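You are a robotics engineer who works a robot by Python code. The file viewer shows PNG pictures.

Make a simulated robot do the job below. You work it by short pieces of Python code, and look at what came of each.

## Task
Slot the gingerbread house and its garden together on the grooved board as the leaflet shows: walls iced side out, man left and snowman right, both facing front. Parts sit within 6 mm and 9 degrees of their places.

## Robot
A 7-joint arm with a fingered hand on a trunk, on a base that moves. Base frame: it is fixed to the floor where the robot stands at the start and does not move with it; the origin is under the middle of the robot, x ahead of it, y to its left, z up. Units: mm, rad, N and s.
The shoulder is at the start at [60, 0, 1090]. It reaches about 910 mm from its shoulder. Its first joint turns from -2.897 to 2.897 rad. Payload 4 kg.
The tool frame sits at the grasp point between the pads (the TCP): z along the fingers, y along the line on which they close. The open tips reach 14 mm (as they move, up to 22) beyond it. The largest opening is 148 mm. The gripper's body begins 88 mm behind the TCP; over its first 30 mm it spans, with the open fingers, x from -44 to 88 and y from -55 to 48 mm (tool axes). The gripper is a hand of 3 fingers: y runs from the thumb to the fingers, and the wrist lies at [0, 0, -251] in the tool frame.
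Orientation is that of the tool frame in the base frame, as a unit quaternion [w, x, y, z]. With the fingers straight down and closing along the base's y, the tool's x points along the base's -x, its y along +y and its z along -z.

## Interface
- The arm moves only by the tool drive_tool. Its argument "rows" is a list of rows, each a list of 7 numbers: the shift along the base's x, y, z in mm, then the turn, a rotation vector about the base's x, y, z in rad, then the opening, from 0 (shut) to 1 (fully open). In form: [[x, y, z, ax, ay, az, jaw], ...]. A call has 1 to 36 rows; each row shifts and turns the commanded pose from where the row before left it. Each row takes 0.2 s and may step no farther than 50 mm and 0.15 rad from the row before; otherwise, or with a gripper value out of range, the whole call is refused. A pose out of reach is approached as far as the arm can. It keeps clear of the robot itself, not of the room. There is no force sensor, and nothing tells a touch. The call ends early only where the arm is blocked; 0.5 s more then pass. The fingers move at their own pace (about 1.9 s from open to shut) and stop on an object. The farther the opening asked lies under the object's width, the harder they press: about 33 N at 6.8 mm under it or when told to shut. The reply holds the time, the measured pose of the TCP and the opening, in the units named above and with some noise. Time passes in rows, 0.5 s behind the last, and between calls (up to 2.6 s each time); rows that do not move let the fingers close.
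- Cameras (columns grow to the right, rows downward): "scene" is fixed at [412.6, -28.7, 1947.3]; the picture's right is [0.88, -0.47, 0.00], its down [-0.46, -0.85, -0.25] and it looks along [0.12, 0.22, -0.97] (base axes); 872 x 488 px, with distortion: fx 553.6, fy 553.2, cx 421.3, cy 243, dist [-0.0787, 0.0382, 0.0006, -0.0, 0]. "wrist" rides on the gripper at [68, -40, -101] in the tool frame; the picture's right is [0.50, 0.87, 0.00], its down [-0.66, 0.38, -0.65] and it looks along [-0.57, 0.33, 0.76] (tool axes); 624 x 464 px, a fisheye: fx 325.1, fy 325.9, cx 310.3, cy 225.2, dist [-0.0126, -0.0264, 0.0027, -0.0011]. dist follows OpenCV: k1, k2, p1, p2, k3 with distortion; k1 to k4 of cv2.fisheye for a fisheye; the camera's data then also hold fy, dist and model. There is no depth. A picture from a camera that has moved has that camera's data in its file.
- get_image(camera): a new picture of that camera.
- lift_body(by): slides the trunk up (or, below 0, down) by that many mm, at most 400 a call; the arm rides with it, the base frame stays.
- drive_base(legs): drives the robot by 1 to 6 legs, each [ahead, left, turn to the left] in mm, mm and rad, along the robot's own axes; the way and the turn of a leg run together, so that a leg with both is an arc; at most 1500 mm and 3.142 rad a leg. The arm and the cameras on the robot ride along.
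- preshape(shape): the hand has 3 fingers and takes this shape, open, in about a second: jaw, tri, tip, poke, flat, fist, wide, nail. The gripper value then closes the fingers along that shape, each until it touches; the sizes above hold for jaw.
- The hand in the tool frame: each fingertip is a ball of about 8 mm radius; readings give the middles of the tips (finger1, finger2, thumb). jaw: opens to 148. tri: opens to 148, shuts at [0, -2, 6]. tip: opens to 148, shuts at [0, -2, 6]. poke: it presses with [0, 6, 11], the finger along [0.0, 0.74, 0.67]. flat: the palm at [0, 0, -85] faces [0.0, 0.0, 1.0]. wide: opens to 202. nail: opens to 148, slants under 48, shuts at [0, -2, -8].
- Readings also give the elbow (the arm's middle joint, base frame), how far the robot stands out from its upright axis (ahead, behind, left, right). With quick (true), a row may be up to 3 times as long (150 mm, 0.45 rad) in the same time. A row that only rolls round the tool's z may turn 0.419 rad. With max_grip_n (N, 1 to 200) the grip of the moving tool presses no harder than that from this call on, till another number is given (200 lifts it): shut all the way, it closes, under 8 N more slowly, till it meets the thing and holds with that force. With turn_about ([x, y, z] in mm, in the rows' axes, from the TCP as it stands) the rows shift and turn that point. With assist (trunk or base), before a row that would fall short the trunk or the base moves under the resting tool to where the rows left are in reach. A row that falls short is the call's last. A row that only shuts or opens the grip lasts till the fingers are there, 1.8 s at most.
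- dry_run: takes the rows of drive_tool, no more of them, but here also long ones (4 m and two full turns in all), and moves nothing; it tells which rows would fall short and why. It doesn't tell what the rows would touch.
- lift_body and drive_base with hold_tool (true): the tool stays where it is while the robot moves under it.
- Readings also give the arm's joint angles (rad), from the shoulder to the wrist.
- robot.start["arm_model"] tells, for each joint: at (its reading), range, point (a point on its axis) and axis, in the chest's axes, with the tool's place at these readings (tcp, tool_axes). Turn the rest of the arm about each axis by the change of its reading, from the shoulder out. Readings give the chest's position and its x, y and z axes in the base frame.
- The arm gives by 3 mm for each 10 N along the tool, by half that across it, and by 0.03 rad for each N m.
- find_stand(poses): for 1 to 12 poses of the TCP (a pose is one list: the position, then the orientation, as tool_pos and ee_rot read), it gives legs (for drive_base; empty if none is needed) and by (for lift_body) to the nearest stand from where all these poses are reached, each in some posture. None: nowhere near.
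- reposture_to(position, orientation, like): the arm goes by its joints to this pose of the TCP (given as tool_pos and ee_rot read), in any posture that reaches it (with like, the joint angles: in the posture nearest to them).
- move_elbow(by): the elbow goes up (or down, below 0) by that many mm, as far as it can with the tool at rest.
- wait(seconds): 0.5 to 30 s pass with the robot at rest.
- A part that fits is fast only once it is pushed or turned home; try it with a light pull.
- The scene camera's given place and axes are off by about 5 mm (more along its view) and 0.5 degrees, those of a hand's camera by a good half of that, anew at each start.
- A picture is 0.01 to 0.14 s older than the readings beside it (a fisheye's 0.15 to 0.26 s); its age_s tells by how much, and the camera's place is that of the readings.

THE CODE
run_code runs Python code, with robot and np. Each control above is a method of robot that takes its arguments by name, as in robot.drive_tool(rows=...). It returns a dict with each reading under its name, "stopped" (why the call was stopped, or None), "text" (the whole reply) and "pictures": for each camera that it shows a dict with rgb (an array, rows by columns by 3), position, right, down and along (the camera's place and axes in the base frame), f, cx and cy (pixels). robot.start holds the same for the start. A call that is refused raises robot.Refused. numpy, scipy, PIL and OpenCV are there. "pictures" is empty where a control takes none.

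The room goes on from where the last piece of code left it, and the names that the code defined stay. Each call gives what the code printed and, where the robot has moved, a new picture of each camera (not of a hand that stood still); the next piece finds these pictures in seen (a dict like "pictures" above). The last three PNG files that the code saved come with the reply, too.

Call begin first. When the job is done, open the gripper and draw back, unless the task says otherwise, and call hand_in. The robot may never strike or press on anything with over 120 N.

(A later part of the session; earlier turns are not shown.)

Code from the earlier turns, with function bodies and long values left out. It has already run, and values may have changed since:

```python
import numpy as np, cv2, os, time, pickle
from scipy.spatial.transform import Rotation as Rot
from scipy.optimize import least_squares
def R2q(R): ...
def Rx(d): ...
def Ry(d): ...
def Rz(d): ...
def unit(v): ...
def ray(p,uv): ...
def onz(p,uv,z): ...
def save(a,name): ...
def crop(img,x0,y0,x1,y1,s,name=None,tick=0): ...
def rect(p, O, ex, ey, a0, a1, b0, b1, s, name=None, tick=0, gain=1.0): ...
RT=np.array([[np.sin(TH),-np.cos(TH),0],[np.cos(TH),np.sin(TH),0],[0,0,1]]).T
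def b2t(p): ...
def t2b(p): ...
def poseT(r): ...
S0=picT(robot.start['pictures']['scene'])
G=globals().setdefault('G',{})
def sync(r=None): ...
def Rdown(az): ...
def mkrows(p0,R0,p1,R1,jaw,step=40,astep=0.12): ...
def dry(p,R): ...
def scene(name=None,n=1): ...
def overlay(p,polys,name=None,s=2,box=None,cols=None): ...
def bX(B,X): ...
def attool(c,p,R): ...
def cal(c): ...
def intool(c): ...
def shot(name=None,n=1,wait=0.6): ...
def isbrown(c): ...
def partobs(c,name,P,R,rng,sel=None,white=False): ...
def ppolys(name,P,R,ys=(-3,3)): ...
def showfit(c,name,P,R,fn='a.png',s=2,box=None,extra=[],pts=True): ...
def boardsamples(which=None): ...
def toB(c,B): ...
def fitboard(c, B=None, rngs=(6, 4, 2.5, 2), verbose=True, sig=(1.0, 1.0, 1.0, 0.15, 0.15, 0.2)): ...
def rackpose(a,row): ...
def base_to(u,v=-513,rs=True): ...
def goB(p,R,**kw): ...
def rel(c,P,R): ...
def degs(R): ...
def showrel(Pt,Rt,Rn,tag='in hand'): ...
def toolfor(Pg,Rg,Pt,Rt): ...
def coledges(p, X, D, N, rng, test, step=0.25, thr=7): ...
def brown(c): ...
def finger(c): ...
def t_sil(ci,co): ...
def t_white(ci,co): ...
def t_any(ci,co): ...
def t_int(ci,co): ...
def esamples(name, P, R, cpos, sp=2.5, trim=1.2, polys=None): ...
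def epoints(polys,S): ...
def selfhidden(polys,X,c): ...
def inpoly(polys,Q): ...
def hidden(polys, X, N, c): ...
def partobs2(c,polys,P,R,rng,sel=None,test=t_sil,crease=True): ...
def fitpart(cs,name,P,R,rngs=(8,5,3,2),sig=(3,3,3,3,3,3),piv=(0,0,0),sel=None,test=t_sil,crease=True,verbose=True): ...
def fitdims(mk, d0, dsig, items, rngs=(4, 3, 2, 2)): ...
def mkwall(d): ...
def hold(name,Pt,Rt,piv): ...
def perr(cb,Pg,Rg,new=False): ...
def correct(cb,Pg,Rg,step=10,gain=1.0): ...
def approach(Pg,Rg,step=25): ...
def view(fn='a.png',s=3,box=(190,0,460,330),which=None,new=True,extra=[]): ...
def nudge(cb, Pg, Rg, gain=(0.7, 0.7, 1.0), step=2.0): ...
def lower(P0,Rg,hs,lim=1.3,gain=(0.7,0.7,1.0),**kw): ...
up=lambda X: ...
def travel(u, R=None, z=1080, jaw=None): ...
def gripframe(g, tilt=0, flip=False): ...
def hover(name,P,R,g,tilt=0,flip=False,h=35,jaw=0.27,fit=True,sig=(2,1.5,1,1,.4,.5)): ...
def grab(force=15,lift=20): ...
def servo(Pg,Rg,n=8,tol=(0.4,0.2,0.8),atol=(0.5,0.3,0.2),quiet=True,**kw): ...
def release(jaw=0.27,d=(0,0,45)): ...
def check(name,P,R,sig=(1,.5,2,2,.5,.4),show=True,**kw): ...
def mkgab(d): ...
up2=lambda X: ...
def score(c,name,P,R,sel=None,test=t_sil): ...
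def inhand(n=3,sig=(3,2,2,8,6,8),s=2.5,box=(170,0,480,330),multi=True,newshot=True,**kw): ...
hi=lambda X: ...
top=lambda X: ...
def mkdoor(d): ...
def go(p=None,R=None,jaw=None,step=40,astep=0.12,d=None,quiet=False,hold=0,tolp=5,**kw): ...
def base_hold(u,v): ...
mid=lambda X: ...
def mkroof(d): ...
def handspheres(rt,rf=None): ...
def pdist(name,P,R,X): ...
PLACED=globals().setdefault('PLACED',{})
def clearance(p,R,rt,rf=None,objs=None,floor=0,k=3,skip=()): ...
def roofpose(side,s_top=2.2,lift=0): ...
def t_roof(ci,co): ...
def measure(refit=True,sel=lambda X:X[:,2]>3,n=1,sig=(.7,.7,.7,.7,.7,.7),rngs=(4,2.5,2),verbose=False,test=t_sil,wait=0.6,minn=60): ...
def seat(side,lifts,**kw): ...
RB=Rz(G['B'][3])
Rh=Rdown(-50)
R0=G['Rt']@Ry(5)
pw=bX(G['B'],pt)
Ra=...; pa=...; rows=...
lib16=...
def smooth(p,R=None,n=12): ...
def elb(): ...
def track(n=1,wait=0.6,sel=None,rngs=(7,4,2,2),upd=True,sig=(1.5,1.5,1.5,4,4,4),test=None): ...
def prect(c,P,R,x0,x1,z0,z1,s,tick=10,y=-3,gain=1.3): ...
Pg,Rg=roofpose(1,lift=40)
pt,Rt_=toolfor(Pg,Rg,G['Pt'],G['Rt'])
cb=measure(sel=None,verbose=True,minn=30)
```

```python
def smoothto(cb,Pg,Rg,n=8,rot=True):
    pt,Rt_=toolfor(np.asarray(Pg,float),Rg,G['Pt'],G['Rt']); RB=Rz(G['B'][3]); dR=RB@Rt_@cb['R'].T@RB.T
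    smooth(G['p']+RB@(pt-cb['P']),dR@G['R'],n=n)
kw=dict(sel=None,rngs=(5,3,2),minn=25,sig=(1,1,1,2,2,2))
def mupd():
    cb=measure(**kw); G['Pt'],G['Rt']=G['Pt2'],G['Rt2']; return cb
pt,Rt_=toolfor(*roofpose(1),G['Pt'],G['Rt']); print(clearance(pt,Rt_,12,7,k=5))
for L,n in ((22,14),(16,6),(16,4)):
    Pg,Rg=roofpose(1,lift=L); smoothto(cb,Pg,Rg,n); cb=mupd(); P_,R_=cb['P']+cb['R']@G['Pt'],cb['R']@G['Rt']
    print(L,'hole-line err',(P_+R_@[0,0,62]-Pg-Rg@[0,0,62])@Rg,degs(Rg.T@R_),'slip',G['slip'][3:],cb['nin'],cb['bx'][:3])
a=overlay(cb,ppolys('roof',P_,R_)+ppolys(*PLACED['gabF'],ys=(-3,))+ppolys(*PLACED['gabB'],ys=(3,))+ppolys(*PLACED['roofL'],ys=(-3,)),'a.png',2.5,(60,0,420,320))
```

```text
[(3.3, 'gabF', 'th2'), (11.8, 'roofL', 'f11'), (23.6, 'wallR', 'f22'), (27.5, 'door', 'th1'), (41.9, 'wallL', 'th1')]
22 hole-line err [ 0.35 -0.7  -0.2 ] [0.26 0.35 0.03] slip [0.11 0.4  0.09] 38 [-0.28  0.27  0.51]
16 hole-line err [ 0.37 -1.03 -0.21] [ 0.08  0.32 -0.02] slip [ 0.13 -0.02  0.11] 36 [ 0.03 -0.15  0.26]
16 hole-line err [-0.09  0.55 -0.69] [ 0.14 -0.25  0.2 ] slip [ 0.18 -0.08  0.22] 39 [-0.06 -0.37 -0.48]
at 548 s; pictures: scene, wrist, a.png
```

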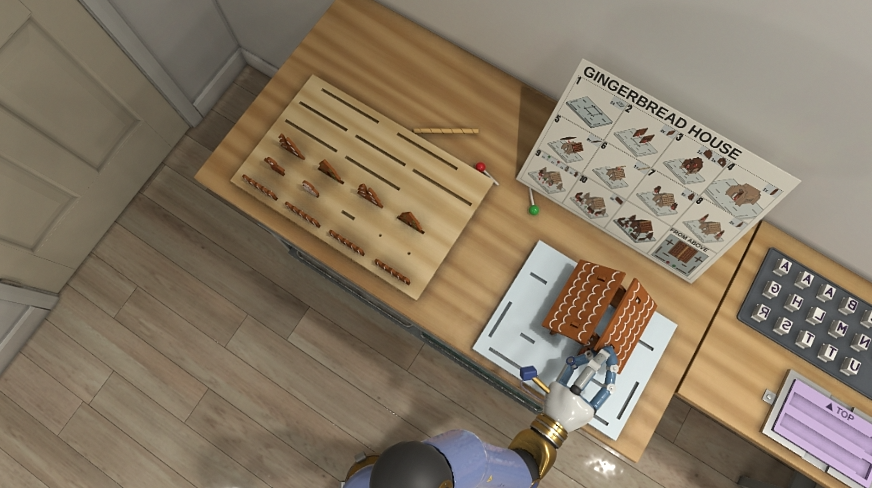

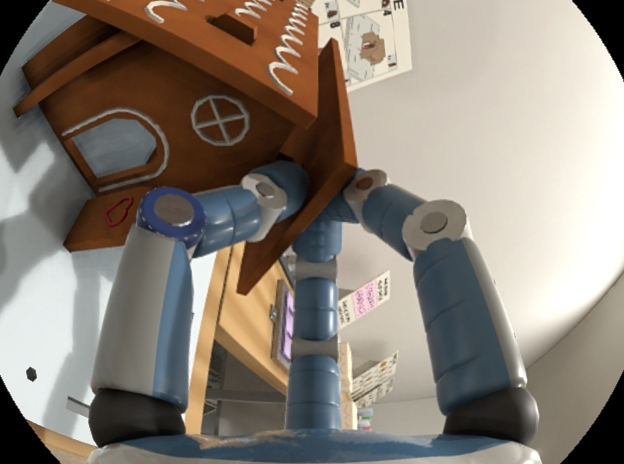

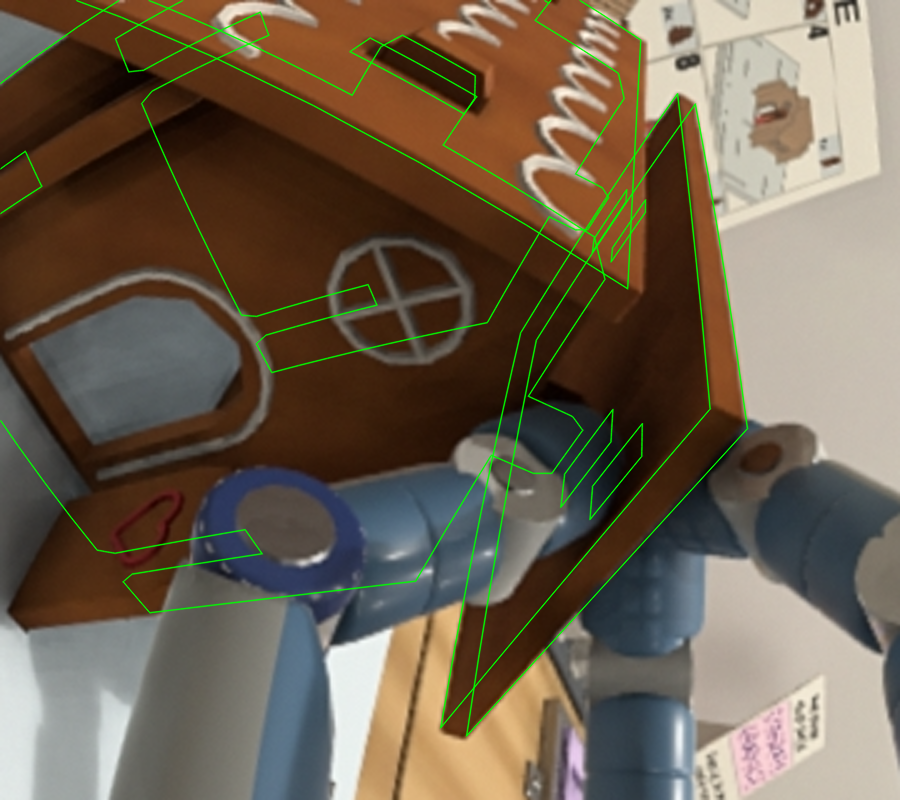

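```python
PL,RL=roofpose(-1,2.5); PL=PL+[0,-0.4,0]
def refroof(cb,verbose=True):
    P1,R1=fitpart(cb,'roof',PL,RL,piv=(75,0,80),sig=(1.2,1.5,1.5,.15,.15,.15),rngs=(8,5,3,2),test=t_roof,verbose=verbose)
    # move the camera so that the roof is where it is known to be
    dR=RL@R1.T; q=attool(cb,PL+dR@(cb['P']-P1),dR@cb['R']); q['nin']=cb['nin']; q['bx']=cb['bx']; return q
cb2=refroof(cb); print(cb2['P']-cb['P'])
P_,R_=cb2['P']+cb2['R']@G['Pt'],cb2['R']@G['Rt']; print((P_+R_@[0,0,62]-Pg-Rg@[0,0,62])@Rg,degs(Rg.T@R_))
showfit(cb2,'roof',PL,RL,s=3,box=(0,0,400,270),extra=ppolys(*PLACED['gabF'],ys=(-3,))+ppolys(*PLACED['door'],ys=(-3,)));
```

```text
fit roof n 32 in 31 med 0.02 x [-0.75 -0.44  1.32 -0.08  0.05 -0.01] sd [0.61 0.27 0.2  0.11 0.14 0.15]
[-0.7  -0.72 -1.13]
[-0.81  1.91 -0.92] [ 0.06 -0.26  0.25]
at 548 s; pictures: a.png
```

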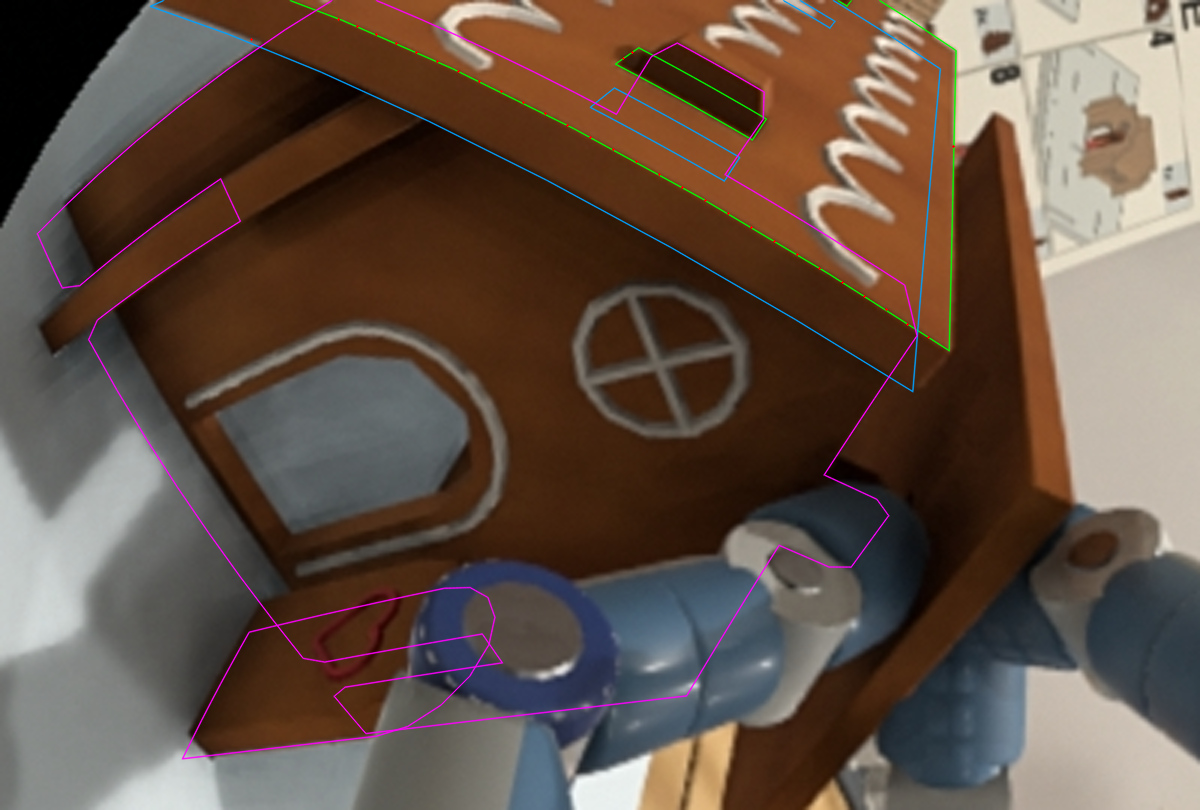

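```python
Pg,Rg=roofpose(1,2.0); RB=Rz(G['B'][3])
def herr(cb):
    P_,R_=cb['P']+cb['R']@G['Pt'],cb['R']@G['Rt']; return (P_+R_@[0,0,62]-Pg-Rg@[0,0,62])@Rg,degs(Rg.T@R_)
kw['minn']=5; kw['rngs']=(3,2,2)
e,a=herr(cb2)
for L in (13,10,7):
    smooth(G['p']+RB@Rg@(np.array([-0.5*e[0],-L-e[1],-0.8*e[2]])),n=3)
    cb=measure(**kw); cb2=refroof(cb,False); e,a=herr(cb2); print(L,e,a,'slip',G['slip'],'raw',herr(cb)[0])
    if e[1]<-L-1.5 or np.abs(G['slip'][3:]).max()>1.2: break
crop(cb['rgb'],150,0,420,320,3,'a.png'); s_=scene(); crop(s_['rgb'],540,240,690,390,5,'b.png');
```

```text
13 [  1.41 -13.94  -0.6 ] [ 0.04 -0.21  0.24] slip [-0.27 -0.04  0.09 -0.08  0.11 -0.09] raw [  0.47 -14.52   0.14]
10 [ -0.39 -10.77  -0.06] [ 0.03 -0.19  0.26] slip [-1.27 -2.12 -3.24  0.42  2.11 -1.82] raw [ -0.48 -10.55  -0.04]
at 551 s; pictures: scene, wrist, a.png, b.png
```

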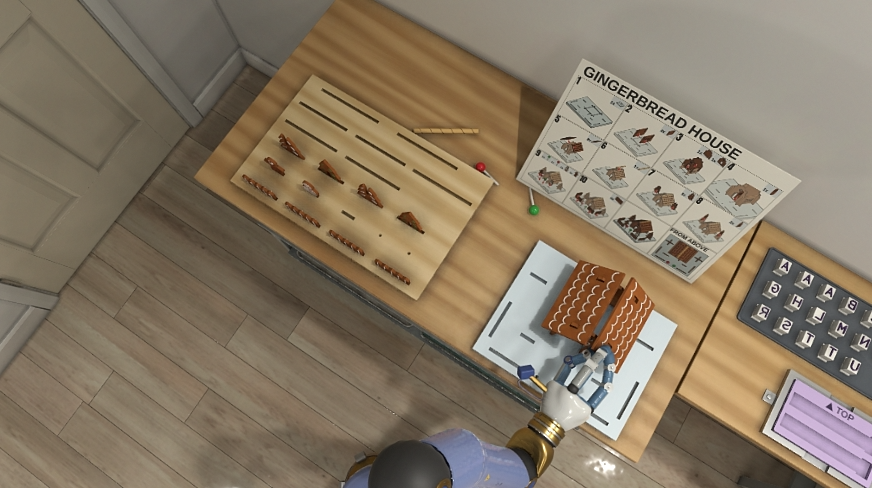

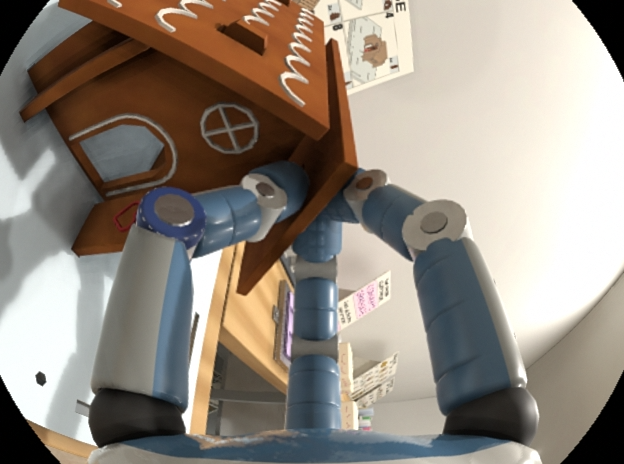

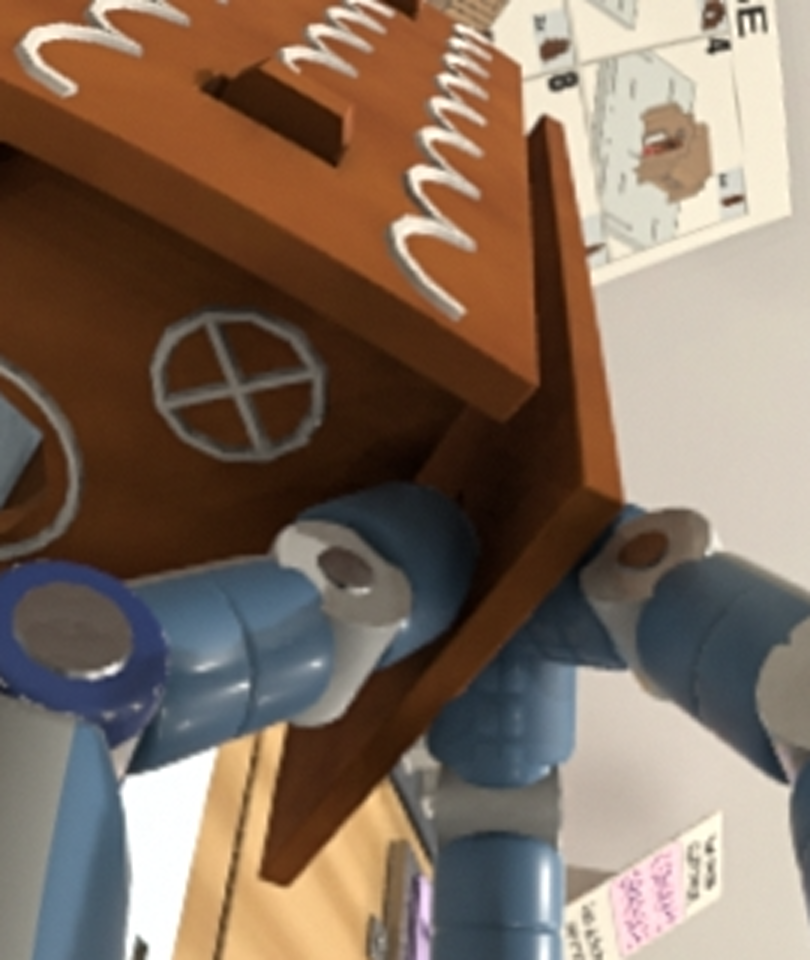

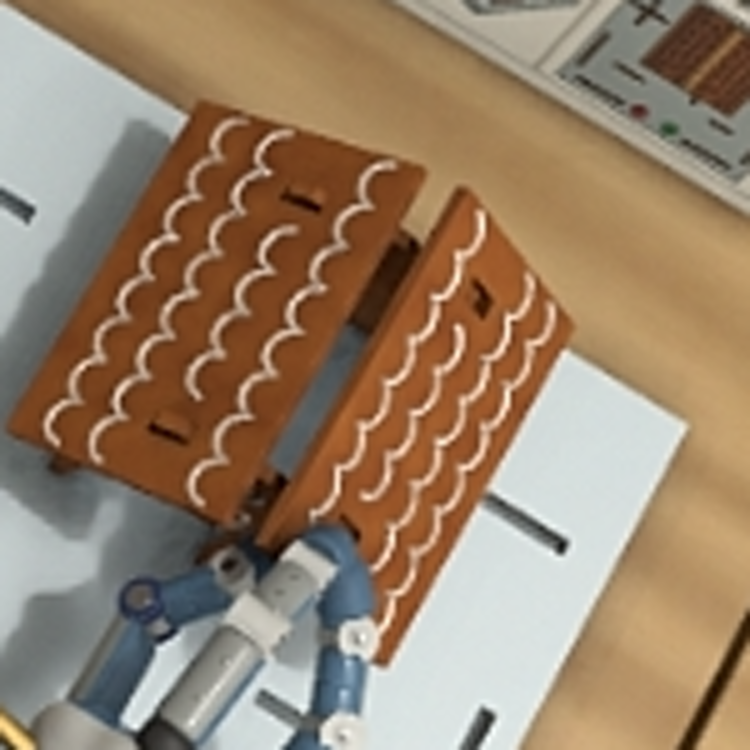

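```python
kw['sel']=lambda X:((X[:,0]<-70)|(X[:,2]>97)|((X[:,2]<1)&(X[:,0]<-20)))
for L in (8,5.5,3,0.8):
    smooth(G['p']+RB@Rg@(np.array([-0.4*e[0],-L-e[1],-0.6*e[2]])),n=3)
    cb=measure(**kw); cb2=refroof(cb,False); e,a=herr(cb2); print(L,e,a,'slip',G['slip'],'raw',herr(cb)[0])
    if e[1]<-L-1.8 or np.abs(G['slip'][3:]).max()>1.2: break
s_=scene(); save(np.hstack([crop(cb['rgb'],180,0,420,300,2.5),crop(s_['rgb'],540,240,690,390,5)]),'a.png')
```

```text
8 [-0.43 -8.1   0.34] [ 0.01 -0.21  0.33] slip [-1.24 -1.9  -3.1   0.4   2.03 -1.61] raw [-0.2  -8.1   0.34]
at 553 s; pictures: scene, wrist, a.png
```

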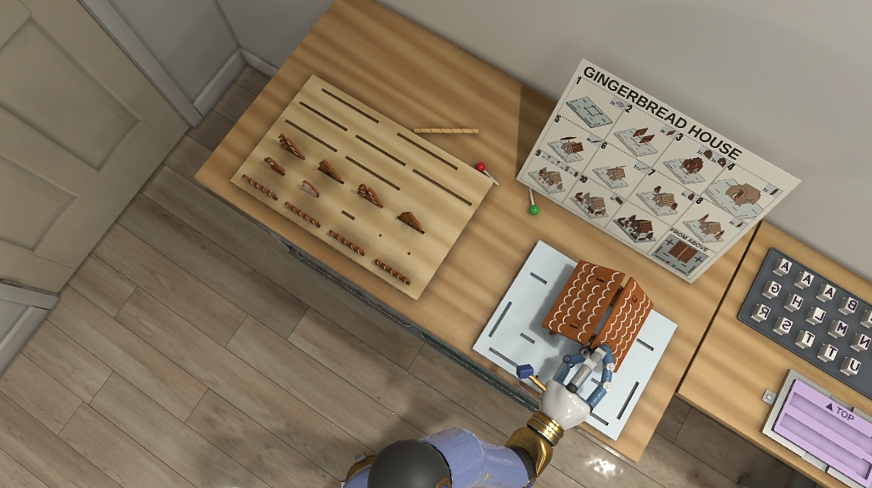

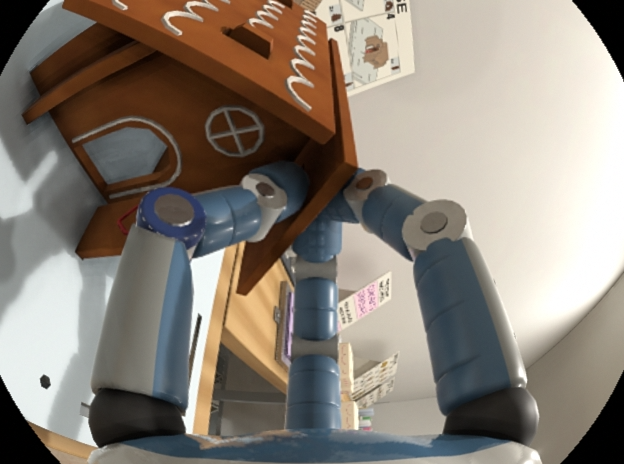

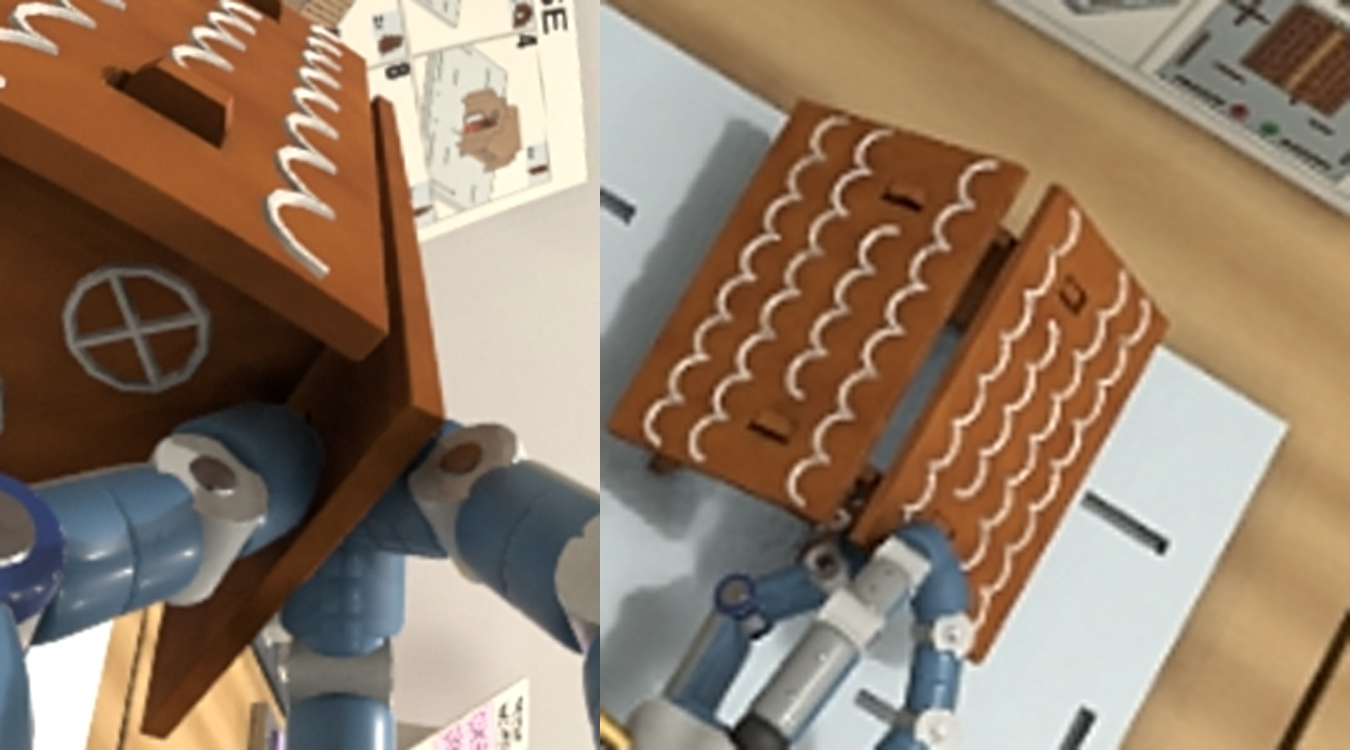

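```python
for L in (5.5,3):
    smooth(G['p']+RB@Rg@(np.array([-0.4*e[0],-L-e[1],-0.6*e[2]])),n=3)
    cb=measure(**kw); cb2=refroof(cb,False); e,a=herr(cb2); print(L,e,a,'slip',G['slip'],'raw',herr(cb)[0])
    if e[1]<-L-1.8: break
s_=scene(); save(np.hstack([overlay(intool(G['c']),ppolys('roof',G['Pt'],G['Rt']),None,2.5,(180,0,420,300)),crop(s_['rgb'],540,240,690,390,5)]),'a.png')
```

```text
5.5 [ 0.17 -5.66  0.48] [ 0.01 -0.2   0.33] slip [-1.26 -1.26 -1.94  0.09  1.5  -1.11] raw [ 0.29 -5.67  0.49]
3 [-0.36 -2.85  0.04] [-0.   -0.22  0.37] slip [-0.99 -0.77 -0.89 -0.21  0.97 -0.6 ] raw [-0.21 -2.78 -0.68]
at 556 s; pictures: scene, wrist, a.png
```

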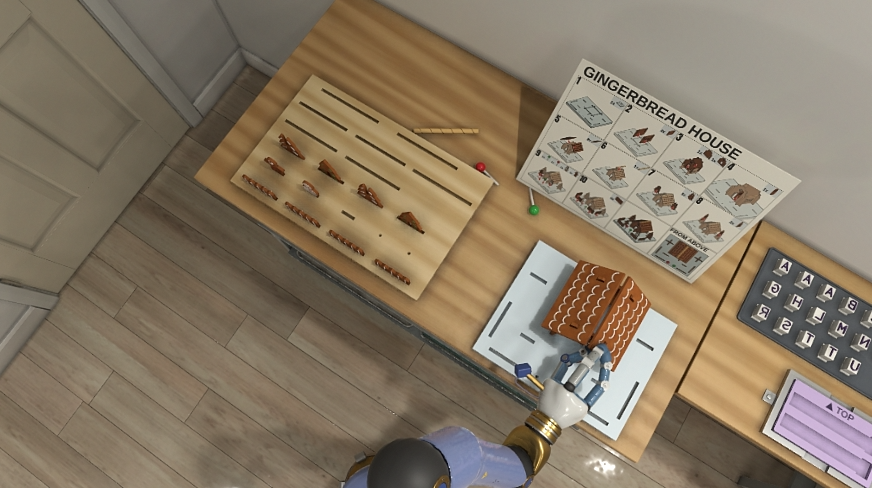

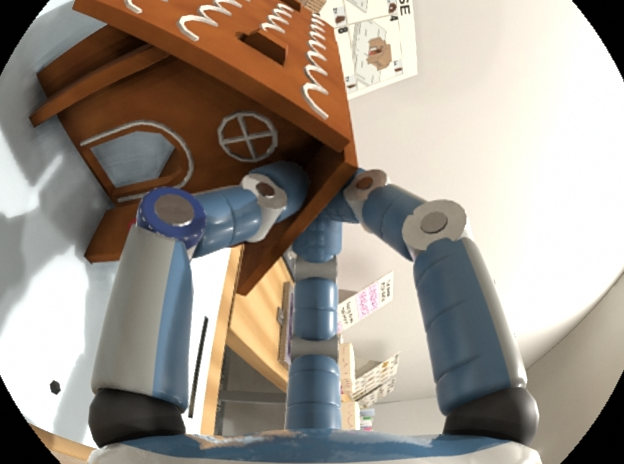

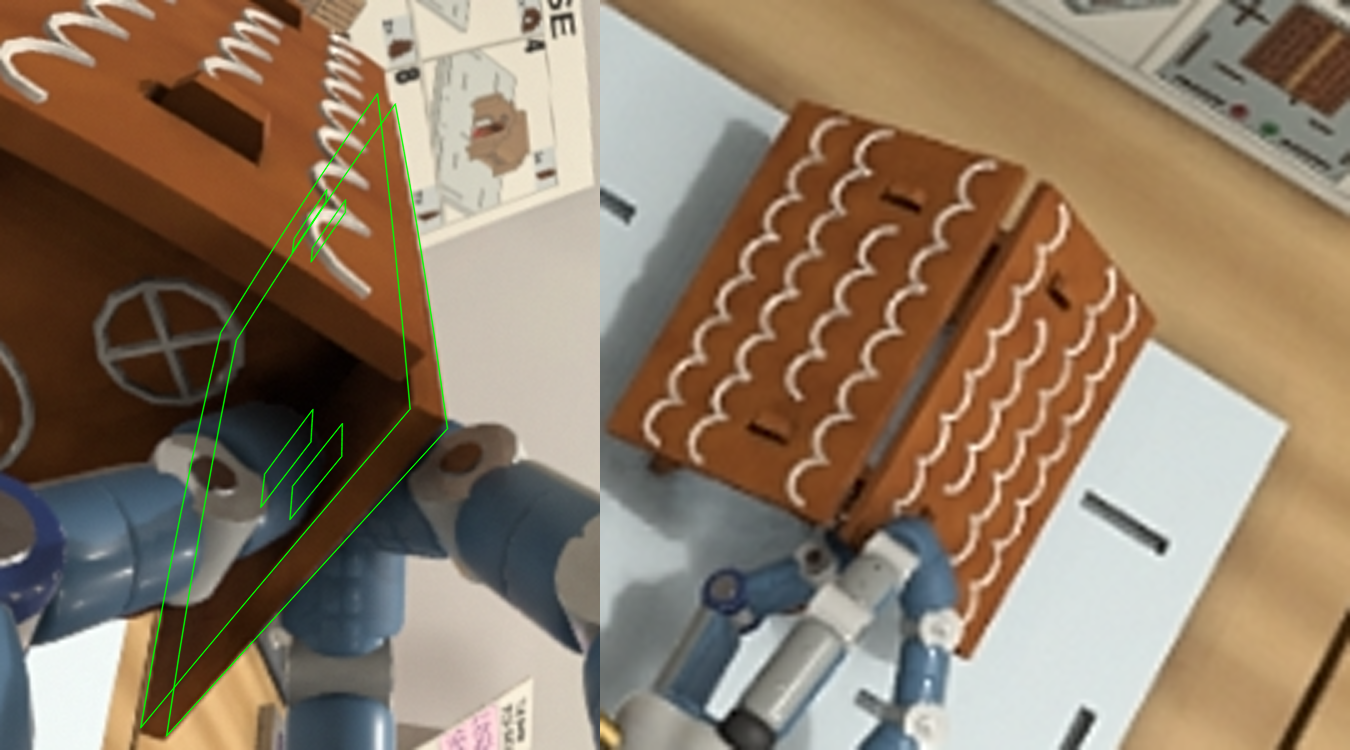

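```python
smooth(G['p']+RB@Rg@np.array([0,2.2,0]),n=3); cb=measure(**kw); print(herr(refroof(cb,False)))
go(jaw=0.16,quiet=True); go(d=RB@Rg@[0,1.0,0],quiet=True)
go(d=RB@[0,-18,0],step=4,quiet=True); go(d=-G['R'][:,2]*40,step=10,quiet=True)
PLACED['roofR']=('roof',*roofpose(1,2.6))
go(d=[0,-10,90],quiet=True); print(elb())
goB([0,-50,235],Rx(25)@Rdown(90),quiet=True); goB([0,-20,200],Rx(12)@Rdown(150),jaw=1.0); print(elb(),G['r']['joint angles'])
c=shot('house1',3); cb=fitboard(c); G['cb']=cb
for k in ('roofL','roofR'): fitpart(cb,*PLACED[k],piv=(0,0,62),sig=(1,1,1,1,1,1),rngs=(5,3,2),test=t_roof)
save(overlay(cb,ppolys(*PLACED['roofL'],ys=(-3,))+ppolys(*PLACED['roofR'],ys=(-3,)),None,3,(170,20,460,290))[::-1,::-1],'a.png')
```

```text
(array([-2.27, -0.4 , -0.  ]), array([-0.1 , -0.45,  0.34]))
[ -73.85 -435.91 1356.5 ]
 p [  81.77  -50.02 1061.3 ] err [-2.28 -1.69  1.79] rot [-0.33  0.15  0.08] w 148.0 
[  -5.63 -408.54 1365.6 ] [-0.48, 0.728, -0.815, 1.335, -2.538, -1.105, 1.74]
board n 233 in 233 med 0.07 x [ 0.71 -1.64 -0.26  0.05  0.05  0.11] sd [0.31 0.23 0.08]
fit roof n 152 in 139 med 0.10 x [ 0.8   0.2  -0.07  0.11  0.58 -0.45] sd [0.23 0.33 0.41 0.12 0.23 0.15]
fit roof n 195 in 176 med 0.08 x [-1.79  0.13  0.35 -0.16  0.31 -0.92] sd [0.22 0.27 0.34 0.1  0.11 0.08]
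at 568 s; pictures: scene, wrist, a.png
```

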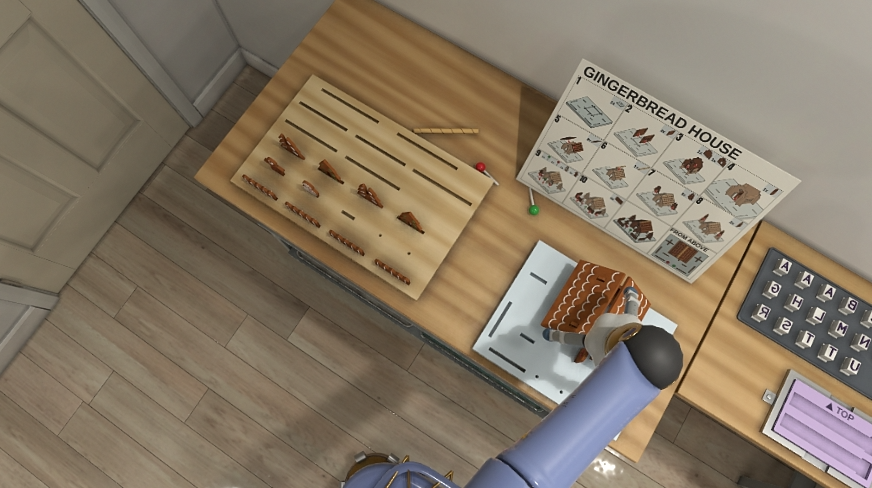

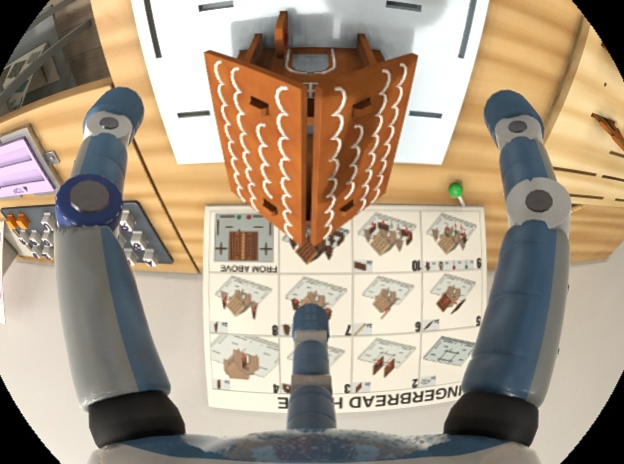

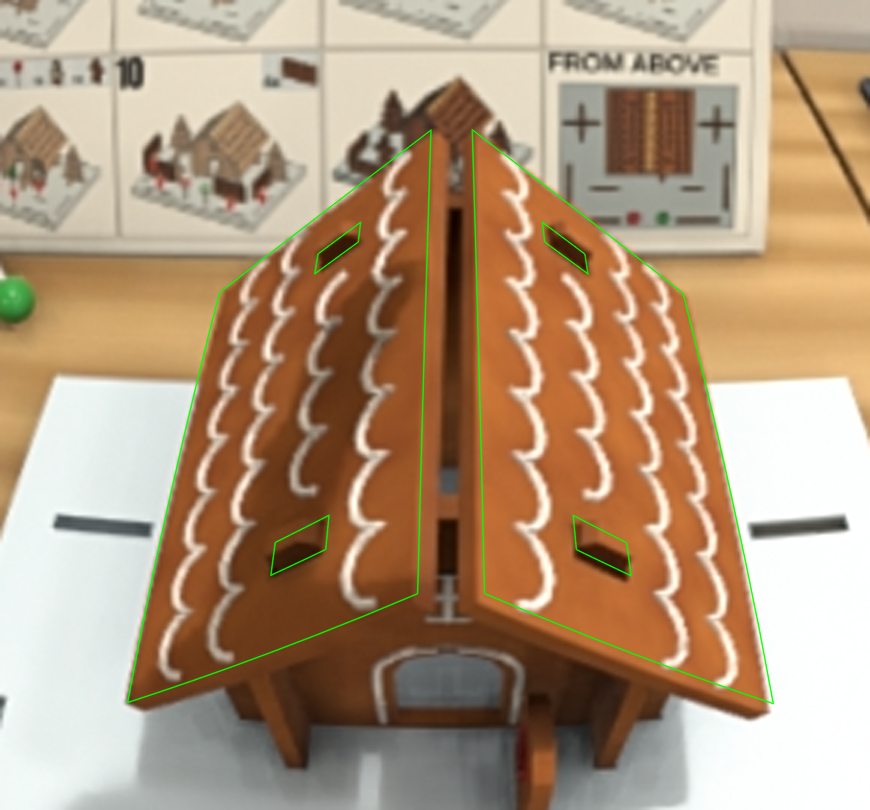

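```python
go([60,-230,1170],Rdown(150),quiet=True)
p=t2b(G['p']); r=robot.reposture_to(position=[float(v) for v in p],orientation=R2q(RT@G['R']),like=[0,0.3,0,1.5,0,1.3,-1.1]); print(r['joint angles'],r['stopped']); sync()
base_to(-260,-700); go([-260,-230,1080],quiet=True); base_to(-260,-505)
print(onz(S0,[(415,130),(479,131),(481,167),(498,185),(534,210),(530,189)],846))
V=[]
for i,(p,az,rx) in enumerate([((-330,225,1000),150,22),((-230,150,970),150,5),((-250,190,980),210,10),((-170,130,960),120,0)]):
    go([p[0],p[1],1030],Rx(rx)@Rdown(az),quiet=True); go(p,quiet=True); V.append(shot('loose%d'%i,3)); go(d=[0,0,40],quiet=True)
save(np.vstack([np.hstack([rect(V[i],[0,0,845],[1,0,0],[0,1,0],-420,-60,330,130,2,tick=20) for i in j]) for j in ((0,1),(2,3))]),'a.png')
```

```text
[-0.045, 0.14, 0.007, 1.656, -0.003, 1.342, -0.991] None
base (array([-260.09, -694.92]), np.float64(0.3083969058289701)) [-279.93 -231.2  1171.2 ]
base (array([-258.55, -504.53]), np.float64(-0.321856668814936)) [-257.11  -40.6  1078.4 ]
[[-420.97  181.22  846.  ]
 [-301.89  253.94  846.  ]
 [-255.18  183.49  846.  ]
 [-203.82  167.55  846.  ]
 [-111.85  159.95  846.  ]
 [-141.9   196.26  846.  ]]
at 600 s; pictures: scene, wrist, a.png
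```

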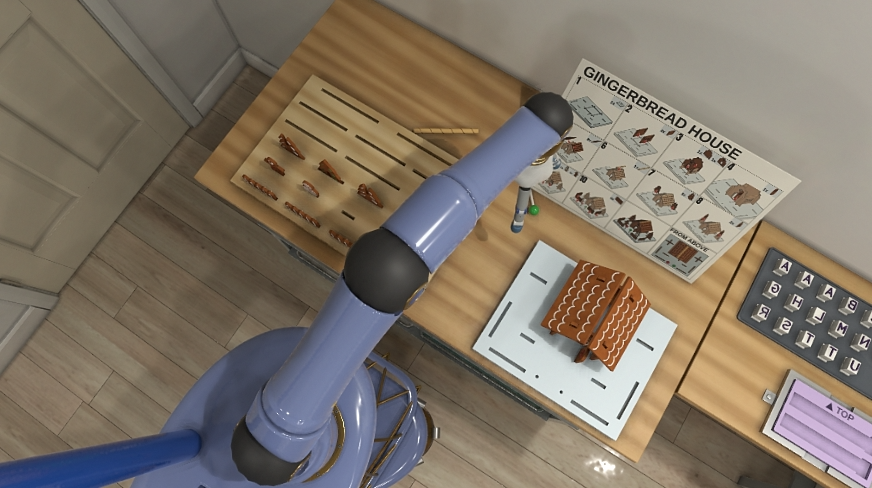

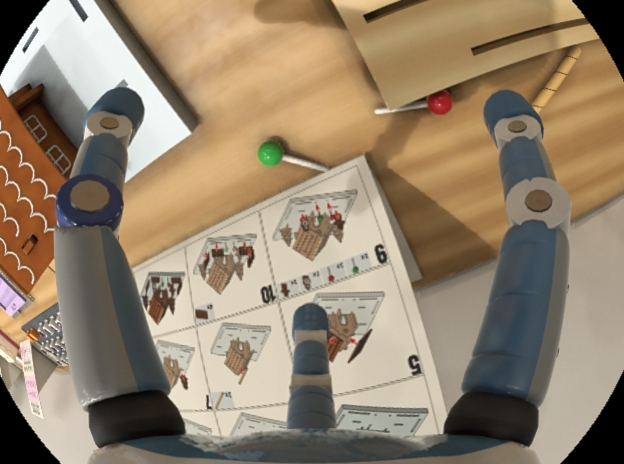

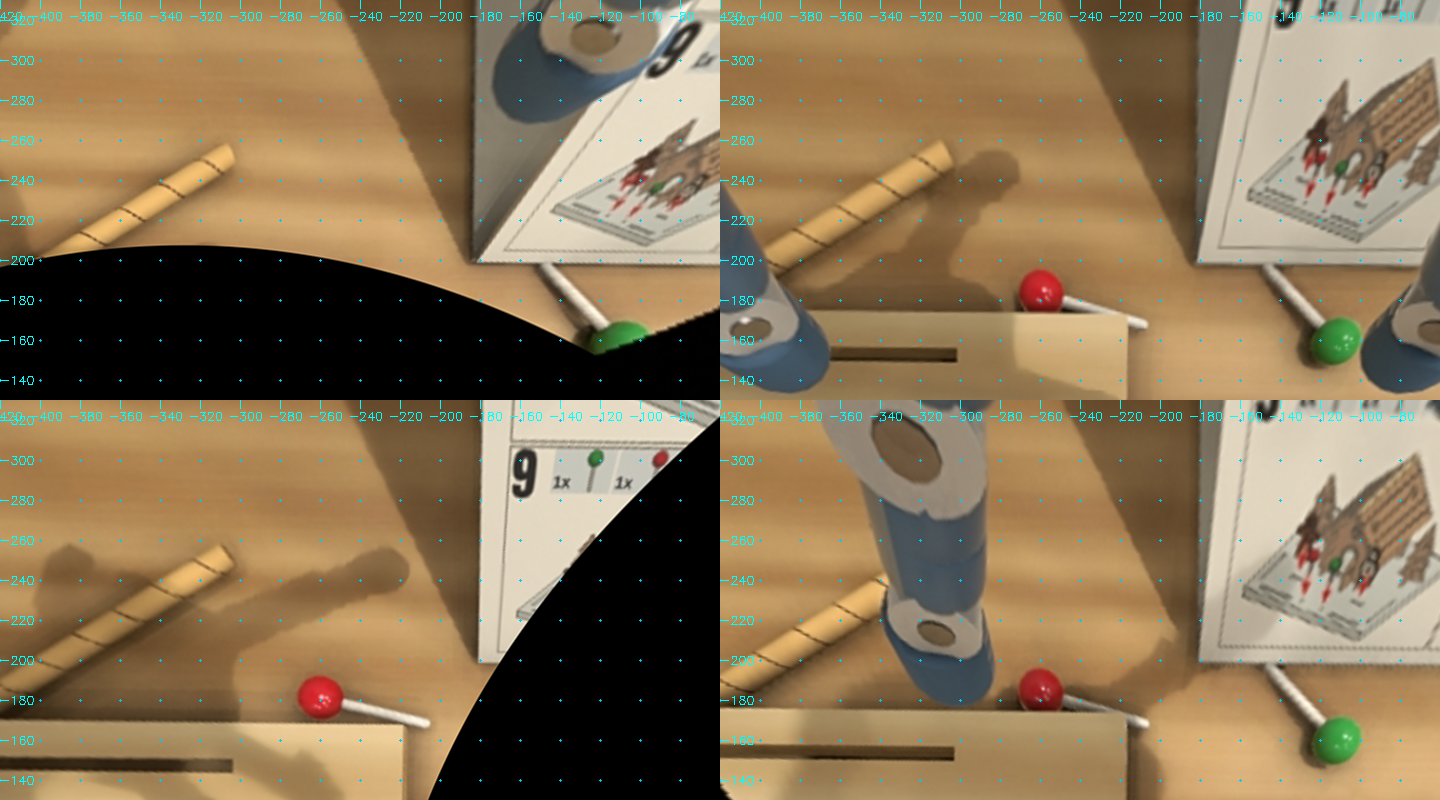

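```python
lib17 = r'''
def t_red(ci,co): return (ci[...,0]>2.3*ci[...,1])&(co[...,0]<1.7*co[...,1])
def t_green(ci,co): return (ci[...,1]>1.3*ci[...,0])&(co[...,1]<1.1*co[...,0])
def ballobs(c,X,r,test,rng):
    d=unit(X-c['position']); a=unit(np.cross(d,[0.3,0.5,0.8])); b=np.cross(d,a); t=np.radians(np.arange(0,360,10))
    N=np.outer(np.cos(t),a)+np.outer(np.sin(t),b); D=np.cross(d,N)
    ok,e,n,g=coledges(c,X+r*N,D,-N,rng,test); return ray(c,e[ok]) if ok.any() else np.zeros((0,3))
def fitball(cs,X,r,test,fixr=False,sig=10,rngs=(7,4,2)):
    x=np.array([*X,r],float); x0=x.copy()
    for rng in rngs:
        O=[ballobs(c,x[:3],x[3],test,rng) for c in cs]
        f=lambda x:np.concatenate([(np.linalg.norm(np.cross(o,x[:3]-c['position']),axis=1)-x[3])/.25 for c,o in zip(cs,O)]+[(x[:3]-x0[:3])/sig,[(x[3]-r)*(100 if fixr else .5)]])
        s=least_squares(f,x,loss='soft_l1'); x=s.x
    return x[:3],x[3],[len(o) for o in O]
def rodobs(c,A,B,r,test,rng,t0=0.05,t1=0.95,k=40):
    d=unit(B-A); X=A+np.outer(np.linspace(t0,t1,k),B-A); n=np.cross(d,X-c['position']); n/=np.linalg.norm(n,axis=1)[:,None]; out=[]
    for s in (-1,1):
        ok,e,_,g=coledges(c,X+s*r*n,np.tile(d,(k,1)),-s*n,rng,test,thr=3.5)
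        out+=[(q,s) for q in (ray(c,e[ok]) if ok.any() else [])]
    return np.array([o[0] for o in out]).reshape(-1,3),np.array([o[1] for o in out])
def rodres(c,o,A,B,r):
    n=np.cross(unit(B-A),o[0]); n/=np.linalg.norm(n,axis=1)[:,None]+1e-12
    return n@(c['position']-A)*1.0-o[1]*r
'''
open('lib17.py','w').write(lib17); exec(lib17)
RED=fitball(V[1:],np.array([-260,183,850.]),10,t_red); GRN=fitball([V[1],V[3]],np.array([-112,160,850.]),10,t_green); print(RED,GRN)
go([-300,100,1040],Rdown(121.7),jaw=0.27,quiet=True); base_hold(-364,-472)
go([-364,205,1000],quiet=True); go([-364,216.5,900]); c=shot('waf0',3)
rect(c,[-364,216.5,846],Rz(31.7)[:,0],Rz(31.7)[:,1],-90,90,40,-40,6,'a.png',tick=10);
```

```text
(array([-258.2 ,  180.39,  850.43]), np.float64(10.285876301111417), [32, 36, 31]) (array([-111.13,  160.45,  842.4 ]), np.float64(10.92712159485623), [30, 32])
base (array([-359.59, -475.89]), np.float64(-0.09267355076260651)) [-298.51  100.11 1041.  ]
 p [-365.84  216.22  898.7 ] err [-1.84 -0.28 -1.3 ] rot [ 0.08  0.08 -0.  ] w 38.6
at 608 s; pictures: scene, wrist, a.png
```

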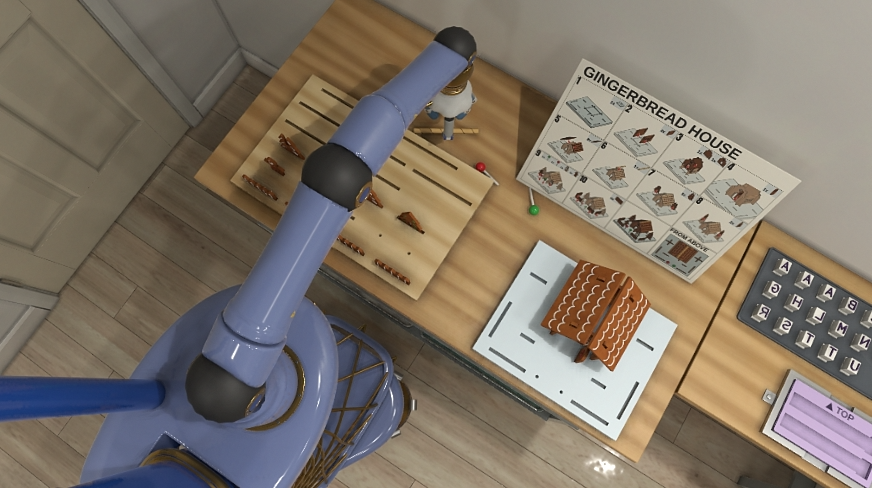

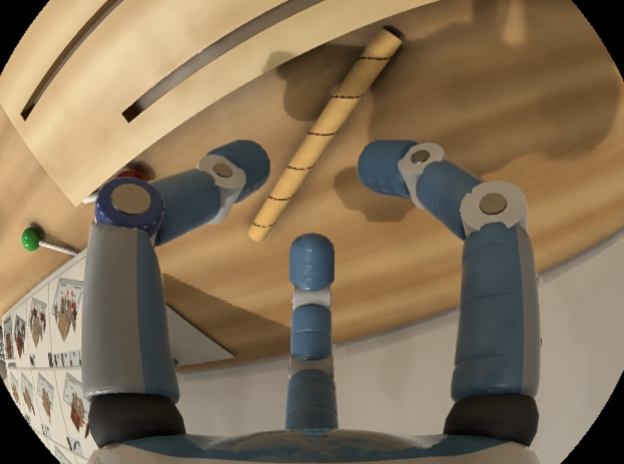

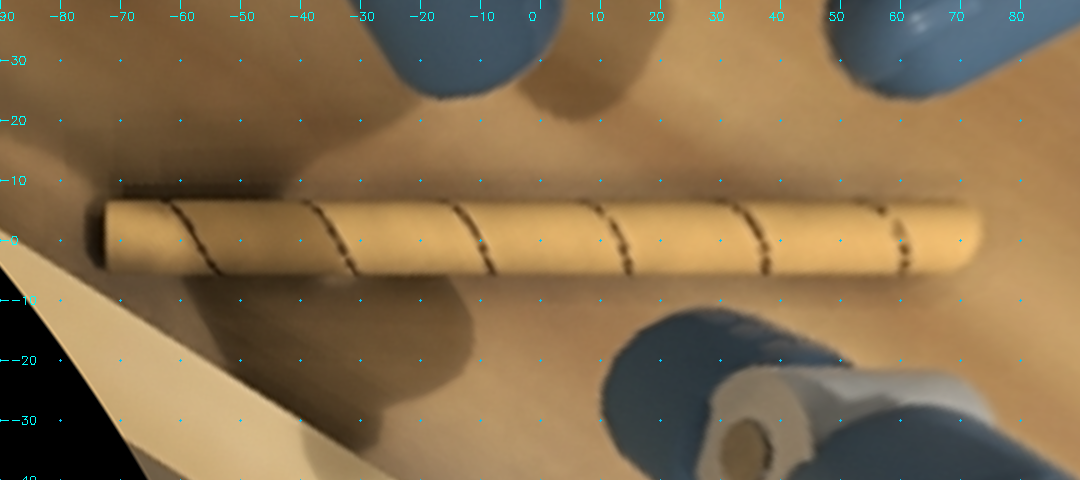

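```python
WC=np.array([-364,216.5,846])+Rz(31.7)@[-2.3,0.5,0]
tgt=WC+G['R'][:,1]*4.3; tgt[2]=855.0
go(d=tgt-c['P']+[0,0,8],step=15,quiet=True); c=shot(); print(c['P']-tgt); go(d=tgt-c['P'],step=4,quiet=True); c=shot(); print(c['P']-tgt)
go(jaw=0,max_grip_n=10,quiet=True); c=shot(); print(c['w'],c['tips'].tolist())
go(d=[0,0,24],step=6,quiet=True); c=shot('waf1',2); print(c['w'],c['tips'].tolist())
```

```text
[ 1.88 -0.13  9.12]
[-0.2   2.06 -0.07]
7.8 [[6.4, 4.4, 7.2], [-7.0, 5.0, 6.2], [-0.2, -18.2, 7.3]]
9.6 [[4.7, 4.0, 5.6], [-6.0, 4.1, 4.6], [0.1, -17.2, 6.0]]
at 616 s; pictures: scene, wrist
```

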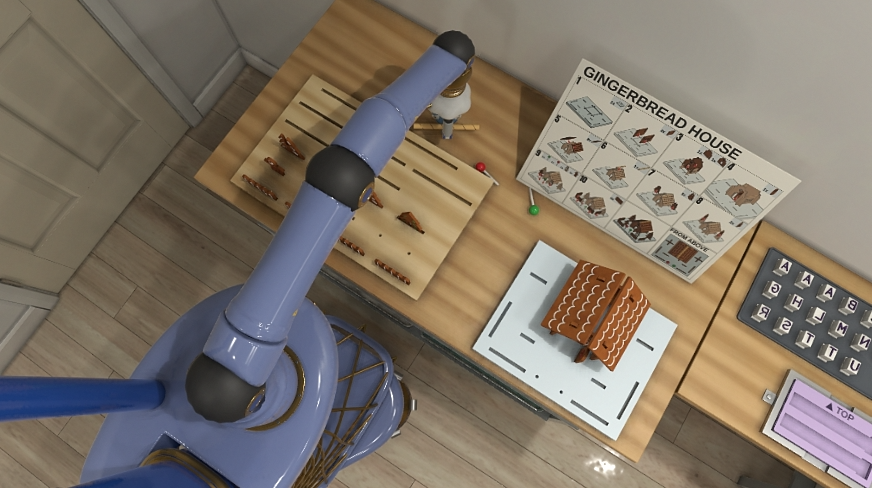

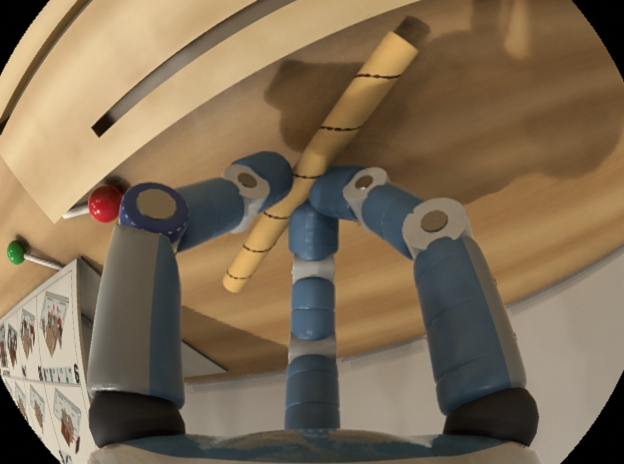

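```python
smooth([-364,150,1040],n=12); smooth([-364,-60,1060],Rdown(180),n=16)
base_to(-364,-513); base_to(40,-513)
smooth(bX(G['B'],[-6,45,175]),Rdown(180-0.93),n=12)
c=shot('waf2',3); cb=fitboard(c); print(c['w'],c['tips'].tolist())
def t_waf(ci,co): return (ci[...,0]>1.15*ci[...,1])&(ci[...,0]<1.45*ci[...,1])&(ci[...,0]>1.6*ci[...,2])&((co[...,0]>1.5*co[...,1])|(co[...,2]>0.75*co[...,0]))
def fitwaf(c,x0=(0,-6.5,8,0,0)):
    ct=intool(c); x=np.array(x0,float); x0=x.copy()
    def ends(x):
        d=unit([1,x[3]/70,x[4]/70]); return x[:3]-70*d,x[:3]+70*d
    for rng in (9,5,3):
        o=rodobs(ct,*ends(x),6,t_waf,rng,k=60)
        s=least_squares(lambda x:np.concatenate([rodres(ct,o,*ends(x),6)/.25,(x-x0)/[1,3,3,8,8]]),x,loss='soft_l1'); x=s.x
    print('wafer',x,len(o[0]),np.median(abs(s.fun))*.25); return x,ends(x)
xw,(A,B_)=fitwaf(c)
ct=intool(c); d=unit(B_-A); e1=unit(np.cross(d,[0,0,1])); e2=np.cross(d,e1); t=np.linspace(0,2*np.pi,17)[:,None]
overlay(ct,[E+6*(np.cos(t)*e1+np.sin(t)*e2) for E in (A,B_)]+[[A,B_]],'a.png',2.5,(190,0,460,320));
```

```text
base (array([-366.29, -517.86]), np.float64(0.136509567289723)) [-369.7   -97.29 1058.8 ]
base (array([  41.04, -516.7 ]), np.float64(0.021918008263558237)) [  39.22  -93.13 1059.2 ]
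board n 218 in 217 med 0.07 x [-0.42 -0.94  0.15  0.04  0.    0.07] sd [0.33 0.26 0.1 ]
0.0 [[5.6, 2.9, 6.8], [-5.6, 3.2, 7.6], [0.5, -7.0, 5.9]]
wafer [-0.   -6.01  7.81  2.47 -0.94] 1 0.022817006944973687
at 632 s; pictures: scene, wrist, a.png
```

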